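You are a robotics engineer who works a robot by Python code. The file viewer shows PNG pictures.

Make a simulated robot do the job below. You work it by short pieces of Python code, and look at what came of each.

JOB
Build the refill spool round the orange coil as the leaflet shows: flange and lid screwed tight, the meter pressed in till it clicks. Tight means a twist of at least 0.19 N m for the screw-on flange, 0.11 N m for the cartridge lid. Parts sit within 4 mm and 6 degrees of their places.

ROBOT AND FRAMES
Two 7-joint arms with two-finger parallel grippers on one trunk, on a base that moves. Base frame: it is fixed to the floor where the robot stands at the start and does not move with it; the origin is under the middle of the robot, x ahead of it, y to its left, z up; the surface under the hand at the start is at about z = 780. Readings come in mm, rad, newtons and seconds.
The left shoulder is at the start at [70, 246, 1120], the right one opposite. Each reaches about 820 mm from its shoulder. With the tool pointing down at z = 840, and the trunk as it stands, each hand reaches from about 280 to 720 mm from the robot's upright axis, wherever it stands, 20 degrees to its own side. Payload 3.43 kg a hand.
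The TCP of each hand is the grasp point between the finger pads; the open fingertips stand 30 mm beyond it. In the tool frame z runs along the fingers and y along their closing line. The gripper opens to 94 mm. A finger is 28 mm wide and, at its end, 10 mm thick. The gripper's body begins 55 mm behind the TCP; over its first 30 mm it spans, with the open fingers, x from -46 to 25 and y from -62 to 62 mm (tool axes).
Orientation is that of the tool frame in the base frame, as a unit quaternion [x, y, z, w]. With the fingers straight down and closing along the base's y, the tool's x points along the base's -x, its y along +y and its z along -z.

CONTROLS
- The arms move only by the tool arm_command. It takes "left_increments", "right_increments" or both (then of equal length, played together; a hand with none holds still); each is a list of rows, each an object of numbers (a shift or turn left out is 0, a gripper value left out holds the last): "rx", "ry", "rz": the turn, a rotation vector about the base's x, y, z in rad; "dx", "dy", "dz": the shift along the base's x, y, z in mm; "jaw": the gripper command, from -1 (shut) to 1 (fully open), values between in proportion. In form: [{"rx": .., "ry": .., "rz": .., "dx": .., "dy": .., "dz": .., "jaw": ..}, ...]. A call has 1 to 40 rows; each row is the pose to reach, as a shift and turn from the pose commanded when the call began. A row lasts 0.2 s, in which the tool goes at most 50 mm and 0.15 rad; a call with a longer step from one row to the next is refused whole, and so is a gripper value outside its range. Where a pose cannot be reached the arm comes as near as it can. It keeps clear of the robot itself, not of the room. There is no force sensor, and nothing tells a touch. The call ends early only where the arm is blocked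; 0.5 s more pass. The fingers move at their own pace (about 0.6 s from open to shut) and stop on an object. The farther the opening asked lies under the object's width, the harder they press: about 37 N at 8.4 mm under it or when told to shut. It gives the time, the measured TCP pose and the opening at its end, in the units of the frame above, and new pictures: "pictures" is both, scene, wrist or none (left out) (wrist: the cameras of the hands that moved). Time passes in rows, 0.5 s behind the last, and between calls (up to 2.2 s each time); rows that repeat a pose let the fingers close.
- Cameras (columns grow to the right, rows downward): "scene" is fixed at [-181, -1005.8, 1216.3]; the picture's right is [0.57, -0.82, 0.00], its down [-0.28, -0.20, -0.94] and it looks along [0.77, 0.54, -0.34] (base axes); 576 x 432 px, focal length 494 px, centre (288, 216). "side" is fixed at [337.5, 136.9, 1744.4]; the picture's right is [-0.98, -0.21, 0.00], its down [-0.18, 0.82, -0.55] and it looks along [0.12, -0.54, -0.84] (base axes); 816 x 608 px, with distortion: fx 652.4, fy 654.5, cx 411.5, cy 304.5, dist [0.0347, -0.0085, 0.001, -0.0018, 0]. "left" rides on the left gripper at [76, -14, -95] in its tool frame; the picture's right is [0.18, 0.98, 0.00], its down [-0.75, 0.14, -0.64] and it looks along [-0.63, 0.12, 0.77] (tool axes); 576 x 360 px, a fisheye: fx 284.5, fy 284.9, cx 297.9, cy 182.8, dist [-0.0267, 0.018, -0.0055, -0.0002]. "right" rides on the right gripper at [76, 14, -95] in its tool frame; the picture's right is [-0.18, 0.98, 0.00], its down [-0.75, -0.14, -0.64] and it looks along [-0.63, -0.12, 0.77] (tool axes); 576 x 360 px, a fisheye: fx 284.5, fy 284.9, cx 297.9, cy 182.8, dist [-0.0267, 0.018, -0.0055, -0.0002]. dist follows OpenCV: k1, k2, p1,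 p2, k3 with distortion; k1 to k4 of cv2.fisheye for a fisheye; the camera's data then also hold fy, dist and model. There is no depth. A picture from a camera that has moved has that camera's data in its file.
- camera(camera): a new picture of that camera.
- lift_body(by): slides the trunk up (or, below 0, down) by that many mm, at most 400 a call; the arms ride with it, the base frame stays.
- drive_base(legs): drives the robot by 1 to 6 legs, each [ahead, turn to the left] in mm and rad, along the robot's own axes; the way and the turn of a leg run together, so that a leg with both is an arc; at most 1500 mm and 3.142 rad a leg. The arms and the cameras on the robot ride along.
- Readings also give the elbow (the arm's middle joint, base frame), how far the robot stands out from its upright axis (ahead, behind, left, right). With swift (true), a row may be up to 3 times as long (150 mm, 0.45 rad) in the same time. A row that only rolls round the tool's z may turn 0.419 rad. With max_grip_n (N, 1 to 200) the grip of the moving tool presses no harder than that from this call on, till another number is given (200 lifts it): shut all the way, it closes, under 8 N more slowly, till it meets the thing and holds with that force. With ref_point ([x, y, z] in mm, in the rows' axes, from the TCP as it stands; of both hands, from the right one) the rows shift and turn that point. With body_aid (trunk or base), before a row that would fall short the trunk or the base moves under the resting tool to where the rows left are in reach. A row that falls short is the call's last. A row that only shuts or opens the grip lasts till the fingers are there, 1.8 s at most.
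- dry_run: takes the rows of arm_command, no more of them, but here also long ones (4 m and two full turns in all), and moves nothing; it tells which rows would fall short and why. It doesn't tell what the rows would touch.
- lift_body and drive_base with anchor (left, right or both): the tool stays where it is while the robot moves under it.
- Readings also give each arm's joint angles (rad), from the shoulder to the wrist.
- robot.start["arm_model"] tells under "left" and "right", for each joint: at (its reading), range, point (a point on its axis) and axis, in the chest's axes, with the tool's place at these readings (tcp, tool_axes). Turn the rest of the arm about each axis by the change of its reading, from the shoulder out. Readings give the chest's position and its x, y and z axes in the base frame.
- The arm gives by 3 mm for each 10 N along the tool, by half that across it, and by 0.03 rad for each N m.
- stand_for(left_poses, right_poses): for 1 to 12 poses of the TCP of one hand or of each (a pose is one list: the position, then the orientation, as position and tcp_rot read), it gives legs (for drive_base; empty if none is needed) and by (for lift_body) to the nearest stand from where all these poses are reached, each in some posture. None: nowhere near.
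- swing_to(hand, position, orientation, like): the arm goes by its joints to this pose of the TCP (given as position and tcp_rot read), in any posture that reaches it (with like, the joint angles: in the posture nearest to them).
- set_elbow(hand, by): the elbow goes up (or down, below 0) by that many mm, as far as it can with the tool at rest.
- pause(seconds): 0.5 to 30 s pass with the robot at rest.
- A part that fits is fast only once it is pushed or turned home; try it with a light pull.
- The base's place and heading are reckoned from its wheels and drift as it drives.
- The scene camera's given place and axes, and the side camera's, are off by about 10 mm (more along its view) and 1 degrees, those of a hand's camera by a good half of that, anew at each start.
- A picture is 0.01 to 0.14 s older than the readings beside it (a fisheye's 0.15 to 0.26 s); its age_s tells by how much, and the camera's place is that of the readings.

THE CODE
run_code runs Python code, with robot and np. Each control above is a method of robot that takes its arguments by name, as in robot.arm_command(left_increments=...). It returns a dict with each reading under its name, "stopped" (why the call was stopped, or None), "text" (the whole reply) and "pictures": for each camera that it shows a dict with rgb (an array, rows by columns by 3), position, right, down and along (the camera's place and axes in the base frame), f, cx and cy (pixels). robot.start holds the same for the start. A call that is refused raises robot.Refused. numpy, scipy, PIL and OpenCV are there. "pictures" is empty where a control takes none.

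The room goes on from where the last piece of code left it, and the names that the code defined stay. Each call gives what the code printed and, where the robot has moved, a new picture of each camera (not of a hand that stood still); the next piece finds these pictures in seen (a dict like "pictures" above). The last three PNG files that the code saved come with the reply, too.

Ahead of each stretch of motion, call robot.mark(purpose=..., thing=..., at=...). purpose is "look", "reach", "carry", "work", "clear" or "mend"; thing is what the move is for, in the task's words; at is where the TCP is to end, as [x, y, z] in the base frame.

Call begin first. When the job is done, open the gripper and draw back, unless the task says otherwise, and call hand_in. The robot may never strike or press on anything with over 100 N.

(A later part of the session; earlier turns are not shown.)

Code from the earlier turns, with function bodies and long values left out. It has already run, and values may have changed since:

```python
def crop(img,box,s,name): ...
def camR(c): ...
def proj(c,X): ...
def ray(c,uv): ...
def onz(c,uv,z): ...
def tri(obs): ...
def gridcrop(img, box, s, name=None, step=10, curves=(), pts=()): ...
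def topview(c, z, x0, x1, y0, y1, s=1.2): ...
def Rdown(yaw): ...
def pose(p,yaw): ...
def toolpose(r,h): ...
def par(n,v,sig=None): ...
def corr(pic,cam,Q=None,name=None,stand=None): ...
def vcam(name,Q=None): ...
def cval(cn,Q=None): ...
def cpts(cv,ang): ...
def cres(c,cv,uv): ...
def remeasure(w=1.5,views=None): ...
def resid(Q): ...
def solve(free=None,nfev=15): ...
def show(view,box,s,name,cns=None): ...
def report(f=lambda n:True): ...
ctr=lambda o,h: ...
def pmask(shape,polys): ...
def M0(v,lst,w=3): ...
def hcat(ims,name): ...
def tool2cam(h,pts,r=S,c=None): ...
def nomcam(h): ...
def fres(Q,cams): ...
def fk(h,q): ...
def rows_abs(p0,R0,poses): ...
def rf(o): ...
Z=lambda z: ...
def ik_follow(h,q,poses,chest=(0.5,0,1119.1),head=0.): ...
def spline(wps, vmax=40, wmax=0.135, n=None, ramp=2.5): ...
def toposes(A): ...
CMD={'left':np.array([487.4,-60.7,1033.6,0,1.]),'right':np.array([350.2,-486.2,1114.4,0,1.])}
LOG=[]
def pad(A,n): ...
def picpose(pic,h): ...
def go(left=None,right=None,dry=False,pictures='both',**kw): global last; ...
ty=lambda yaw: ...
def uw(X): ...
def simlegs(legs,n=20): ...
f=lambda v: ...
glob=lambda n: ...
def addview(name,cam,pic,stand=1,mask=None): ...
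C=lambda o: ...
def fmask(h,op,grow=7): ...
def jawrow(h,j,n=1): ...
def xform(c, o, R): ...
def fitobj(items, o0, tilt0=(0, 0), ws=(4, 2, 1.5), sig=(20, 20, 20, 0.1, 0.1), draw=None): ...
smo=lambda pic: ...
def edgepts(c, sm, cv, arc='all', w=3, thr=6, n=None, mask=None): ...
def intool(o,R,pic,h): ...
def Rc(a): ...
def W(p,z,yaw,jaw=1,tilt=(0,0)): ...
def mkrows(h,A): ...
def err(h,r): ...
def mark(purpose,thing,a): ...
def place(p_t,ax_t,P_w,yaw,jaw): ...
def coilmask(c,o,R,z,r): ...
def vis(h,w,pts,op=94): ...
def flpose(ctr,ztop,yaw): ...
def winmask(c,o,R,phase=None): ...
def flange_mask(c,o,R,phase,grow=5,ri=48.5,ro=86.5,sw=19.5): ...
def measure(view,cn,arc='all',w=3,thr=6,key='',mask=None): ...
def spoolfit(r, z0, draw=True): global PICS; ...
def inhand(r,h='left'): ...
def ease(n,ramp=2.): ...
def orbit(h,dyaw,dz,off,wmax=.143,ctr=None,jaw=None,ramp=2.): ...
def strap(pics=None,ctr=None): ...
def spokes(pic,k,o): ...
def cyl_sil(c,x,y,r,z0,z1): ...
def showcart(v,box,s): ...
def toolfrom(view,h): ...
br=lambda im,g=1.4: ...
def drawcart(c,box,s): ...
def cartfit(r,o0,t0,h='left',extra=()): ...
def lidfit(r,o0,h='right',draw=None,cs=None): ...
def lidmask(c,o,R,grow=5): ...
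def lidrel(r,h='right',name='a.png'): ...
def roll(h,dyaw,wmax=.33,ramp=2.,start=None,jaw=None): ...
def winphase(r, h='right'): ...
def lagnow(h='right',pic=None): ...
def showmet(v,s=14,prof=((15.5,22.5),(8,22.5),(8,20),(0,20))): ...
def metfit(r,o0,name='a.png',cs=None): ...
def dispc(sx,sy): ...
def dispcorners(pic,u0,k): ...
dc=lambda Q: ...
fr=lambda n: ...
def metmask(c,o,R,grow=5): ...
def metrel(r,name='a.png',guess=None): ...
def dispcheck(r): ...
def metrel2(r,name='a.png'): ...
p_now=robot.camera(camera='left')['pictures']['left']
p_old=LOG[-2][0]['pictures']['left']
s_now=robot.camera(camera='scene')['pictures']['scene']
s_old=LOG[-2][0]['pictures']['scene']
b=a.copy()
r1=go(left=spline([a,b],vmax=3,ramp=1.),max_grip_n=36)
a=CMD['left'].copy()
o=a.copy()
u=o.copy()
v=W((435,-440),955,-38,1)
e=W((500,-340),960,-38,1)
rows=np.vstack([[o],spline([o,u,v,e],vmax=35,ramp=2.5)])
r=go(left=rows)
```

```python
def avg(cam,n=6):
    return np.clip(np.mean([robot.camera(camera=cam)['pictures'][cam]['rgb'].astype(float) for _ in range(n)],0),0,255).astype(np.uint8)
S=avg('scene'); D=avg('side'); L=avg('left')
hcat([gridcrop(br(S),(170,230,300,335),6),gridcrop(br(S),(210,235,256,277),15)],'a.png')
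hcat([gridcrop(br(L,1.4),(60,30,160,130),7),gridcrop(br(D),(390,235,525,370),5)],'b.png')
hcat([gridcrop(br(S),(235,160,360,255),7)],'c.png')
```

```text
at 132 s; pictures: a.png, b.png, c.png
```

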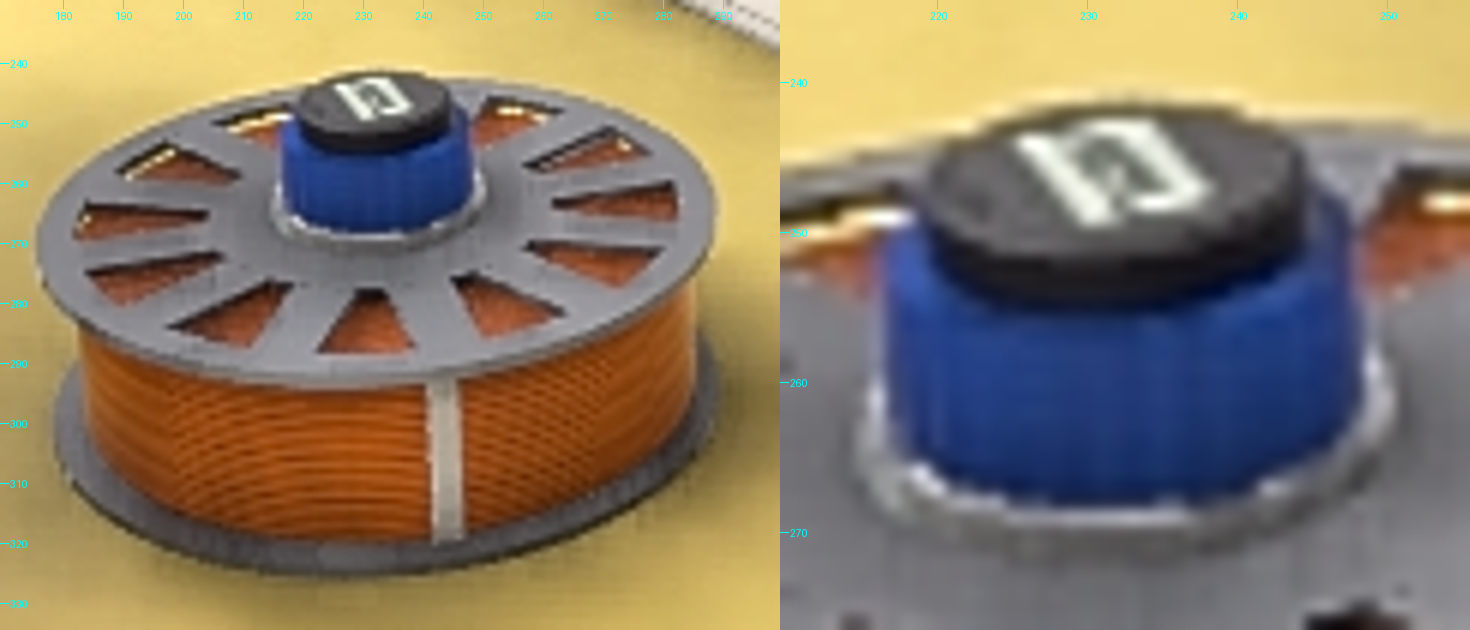

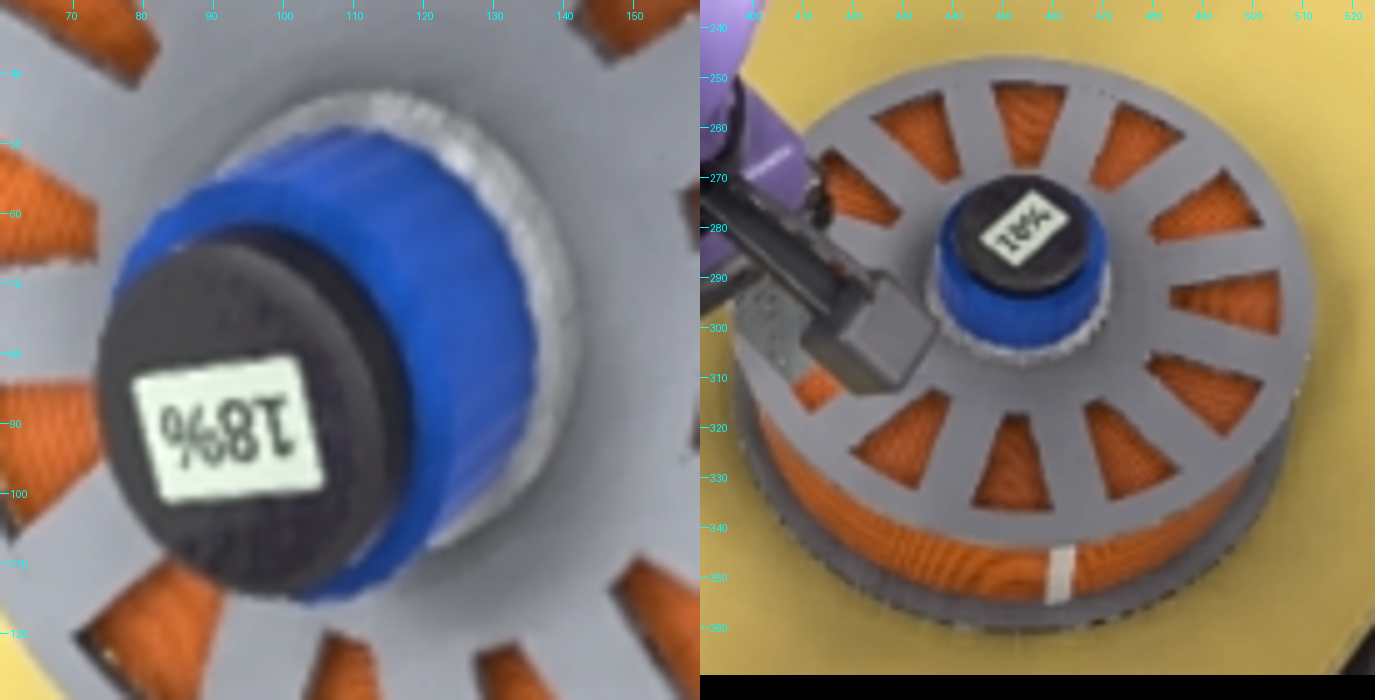

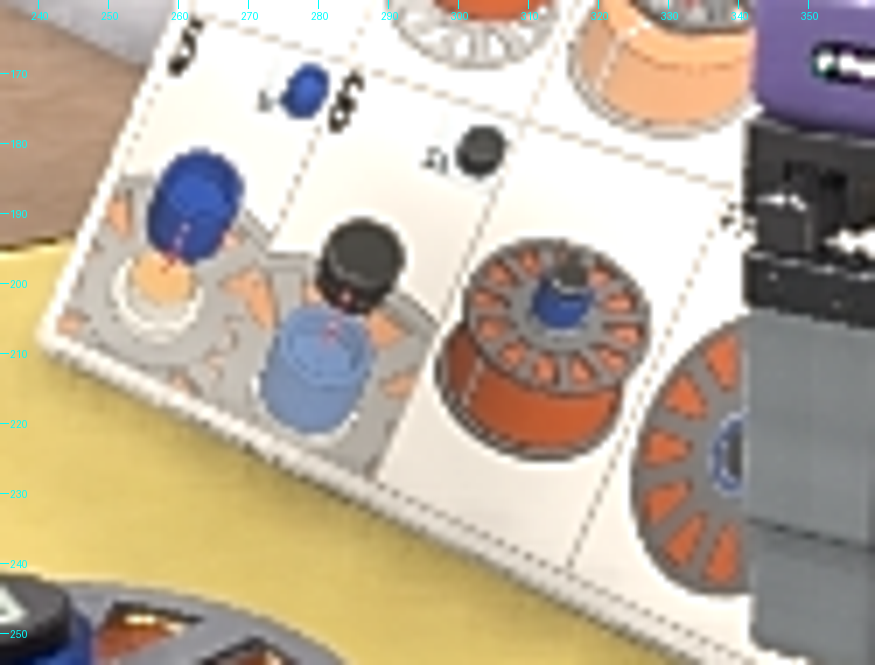

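```python
from scipy.ndimage import map_coordinates, gaussian_filter1d
def edge(prof,lo,hi,sign,x0):
    g=sign*np.gradient(gaussian_filter1d(prof,0.7)); s=g[lo-x0:hi-x0]; i=int(np.argmax(s))+lo-x0
    a,b,c=g[i-1:i+2]; return x0+i+0.5*(a-c)/(a-2*b+c)
for rr,cm in LOG[-7:-1]:
    im=rr['pictures']['left']['rgb'].astype(float)
    P=im[50:190,294:307].mean(1); BR=P[:,2]-P[:,0]; G=P[:,1]; R=P[:,0]
    print(rr['clock'],cm['left'][2],'lid bottom %.2f'%edge(BR,62,82,1,50),'lid top rim %.2f'%edge(R,80,93,-1,50),'meter bottom %.2f'%edge(BR,92,102,-1,50),'meter top rim %.2f'%edge(G,99,106,1,50),'display %.2f %.2f'%(edge(G,125,137,1,50),edge(G,155,165,-1,50)))
hcat([gridcrop(br(rr['pictures']['left']['rgb'],1.6),(280,58,320,136),8,step=10) for rr,cm in LOG[-6:-1]],'a.png')
hcat([gridcrop(br(rr['pictures']['scene']['rgb']),(212,238,240,274),11,step=10) for rr,cm in LOG[-6:-1]],'b.png')
```

```text
123.9 912.3971164816277 lid bottom 68.15 lid top rim 79.24 meter bottom 91.96 meter top rim 102.95 display 131.17 158.71
125.5 898.8971164816277 lid bottom 73.11 lid top rim 86.06 meter bottom 97.13 meter top rim 102.91 display 131.18 158.71
126.7 890.8971164816277 lid bottom 74.09 lid top rim 87.46 meter bottom 97.14 meter top rim 102.89 display 131.17 158.72
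127.5 886.3971164816277 lid bottom 74.09 lid top rim 87.54 meter bottom 97.19 meter top rim 102.92 display 131.18 158.72
128.8 904.0 lid bottom 73.99 lid top rim 87.50 meter bottom 97.30 meter top rim 103.03 display 131.22 158.74
129.6 899.3 lid bottom 74.03 lid top rim 87.63 meter bottom 97.29 meter top rim 103.05 display 131.22 158.75
at 132 s; pictures: a.png, b.png
```

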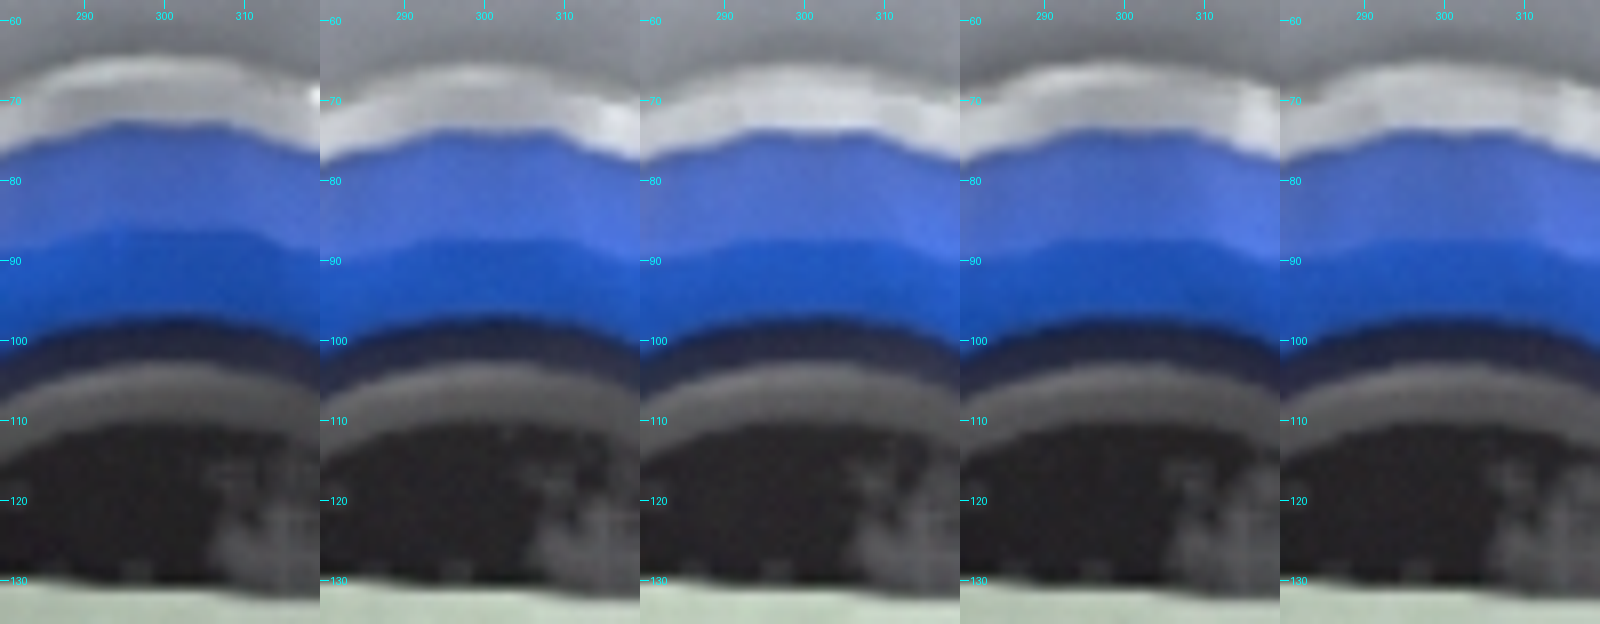

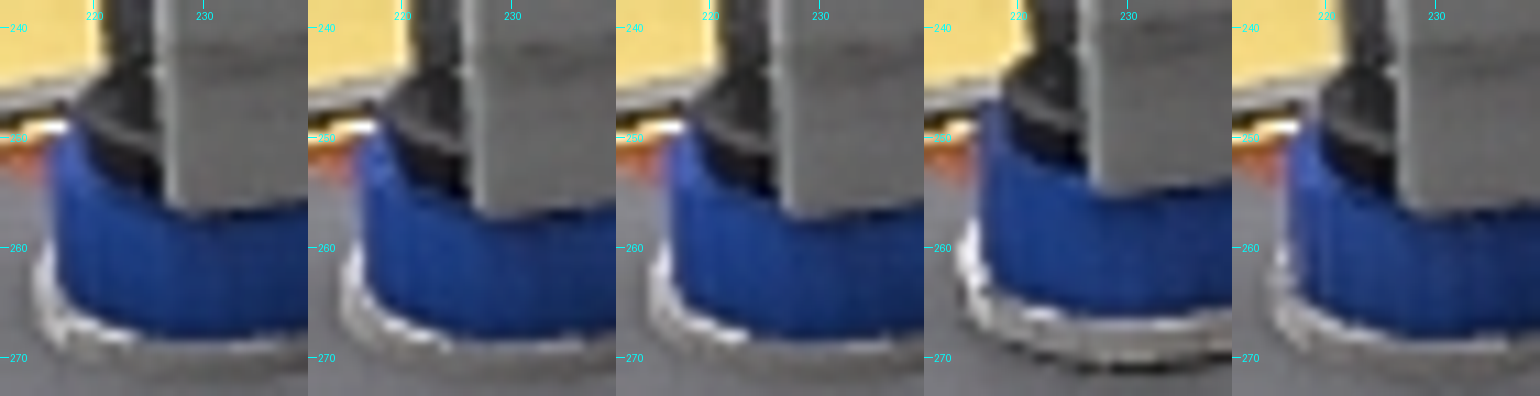

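Request:
hand_in()

```text
Handed in.
```

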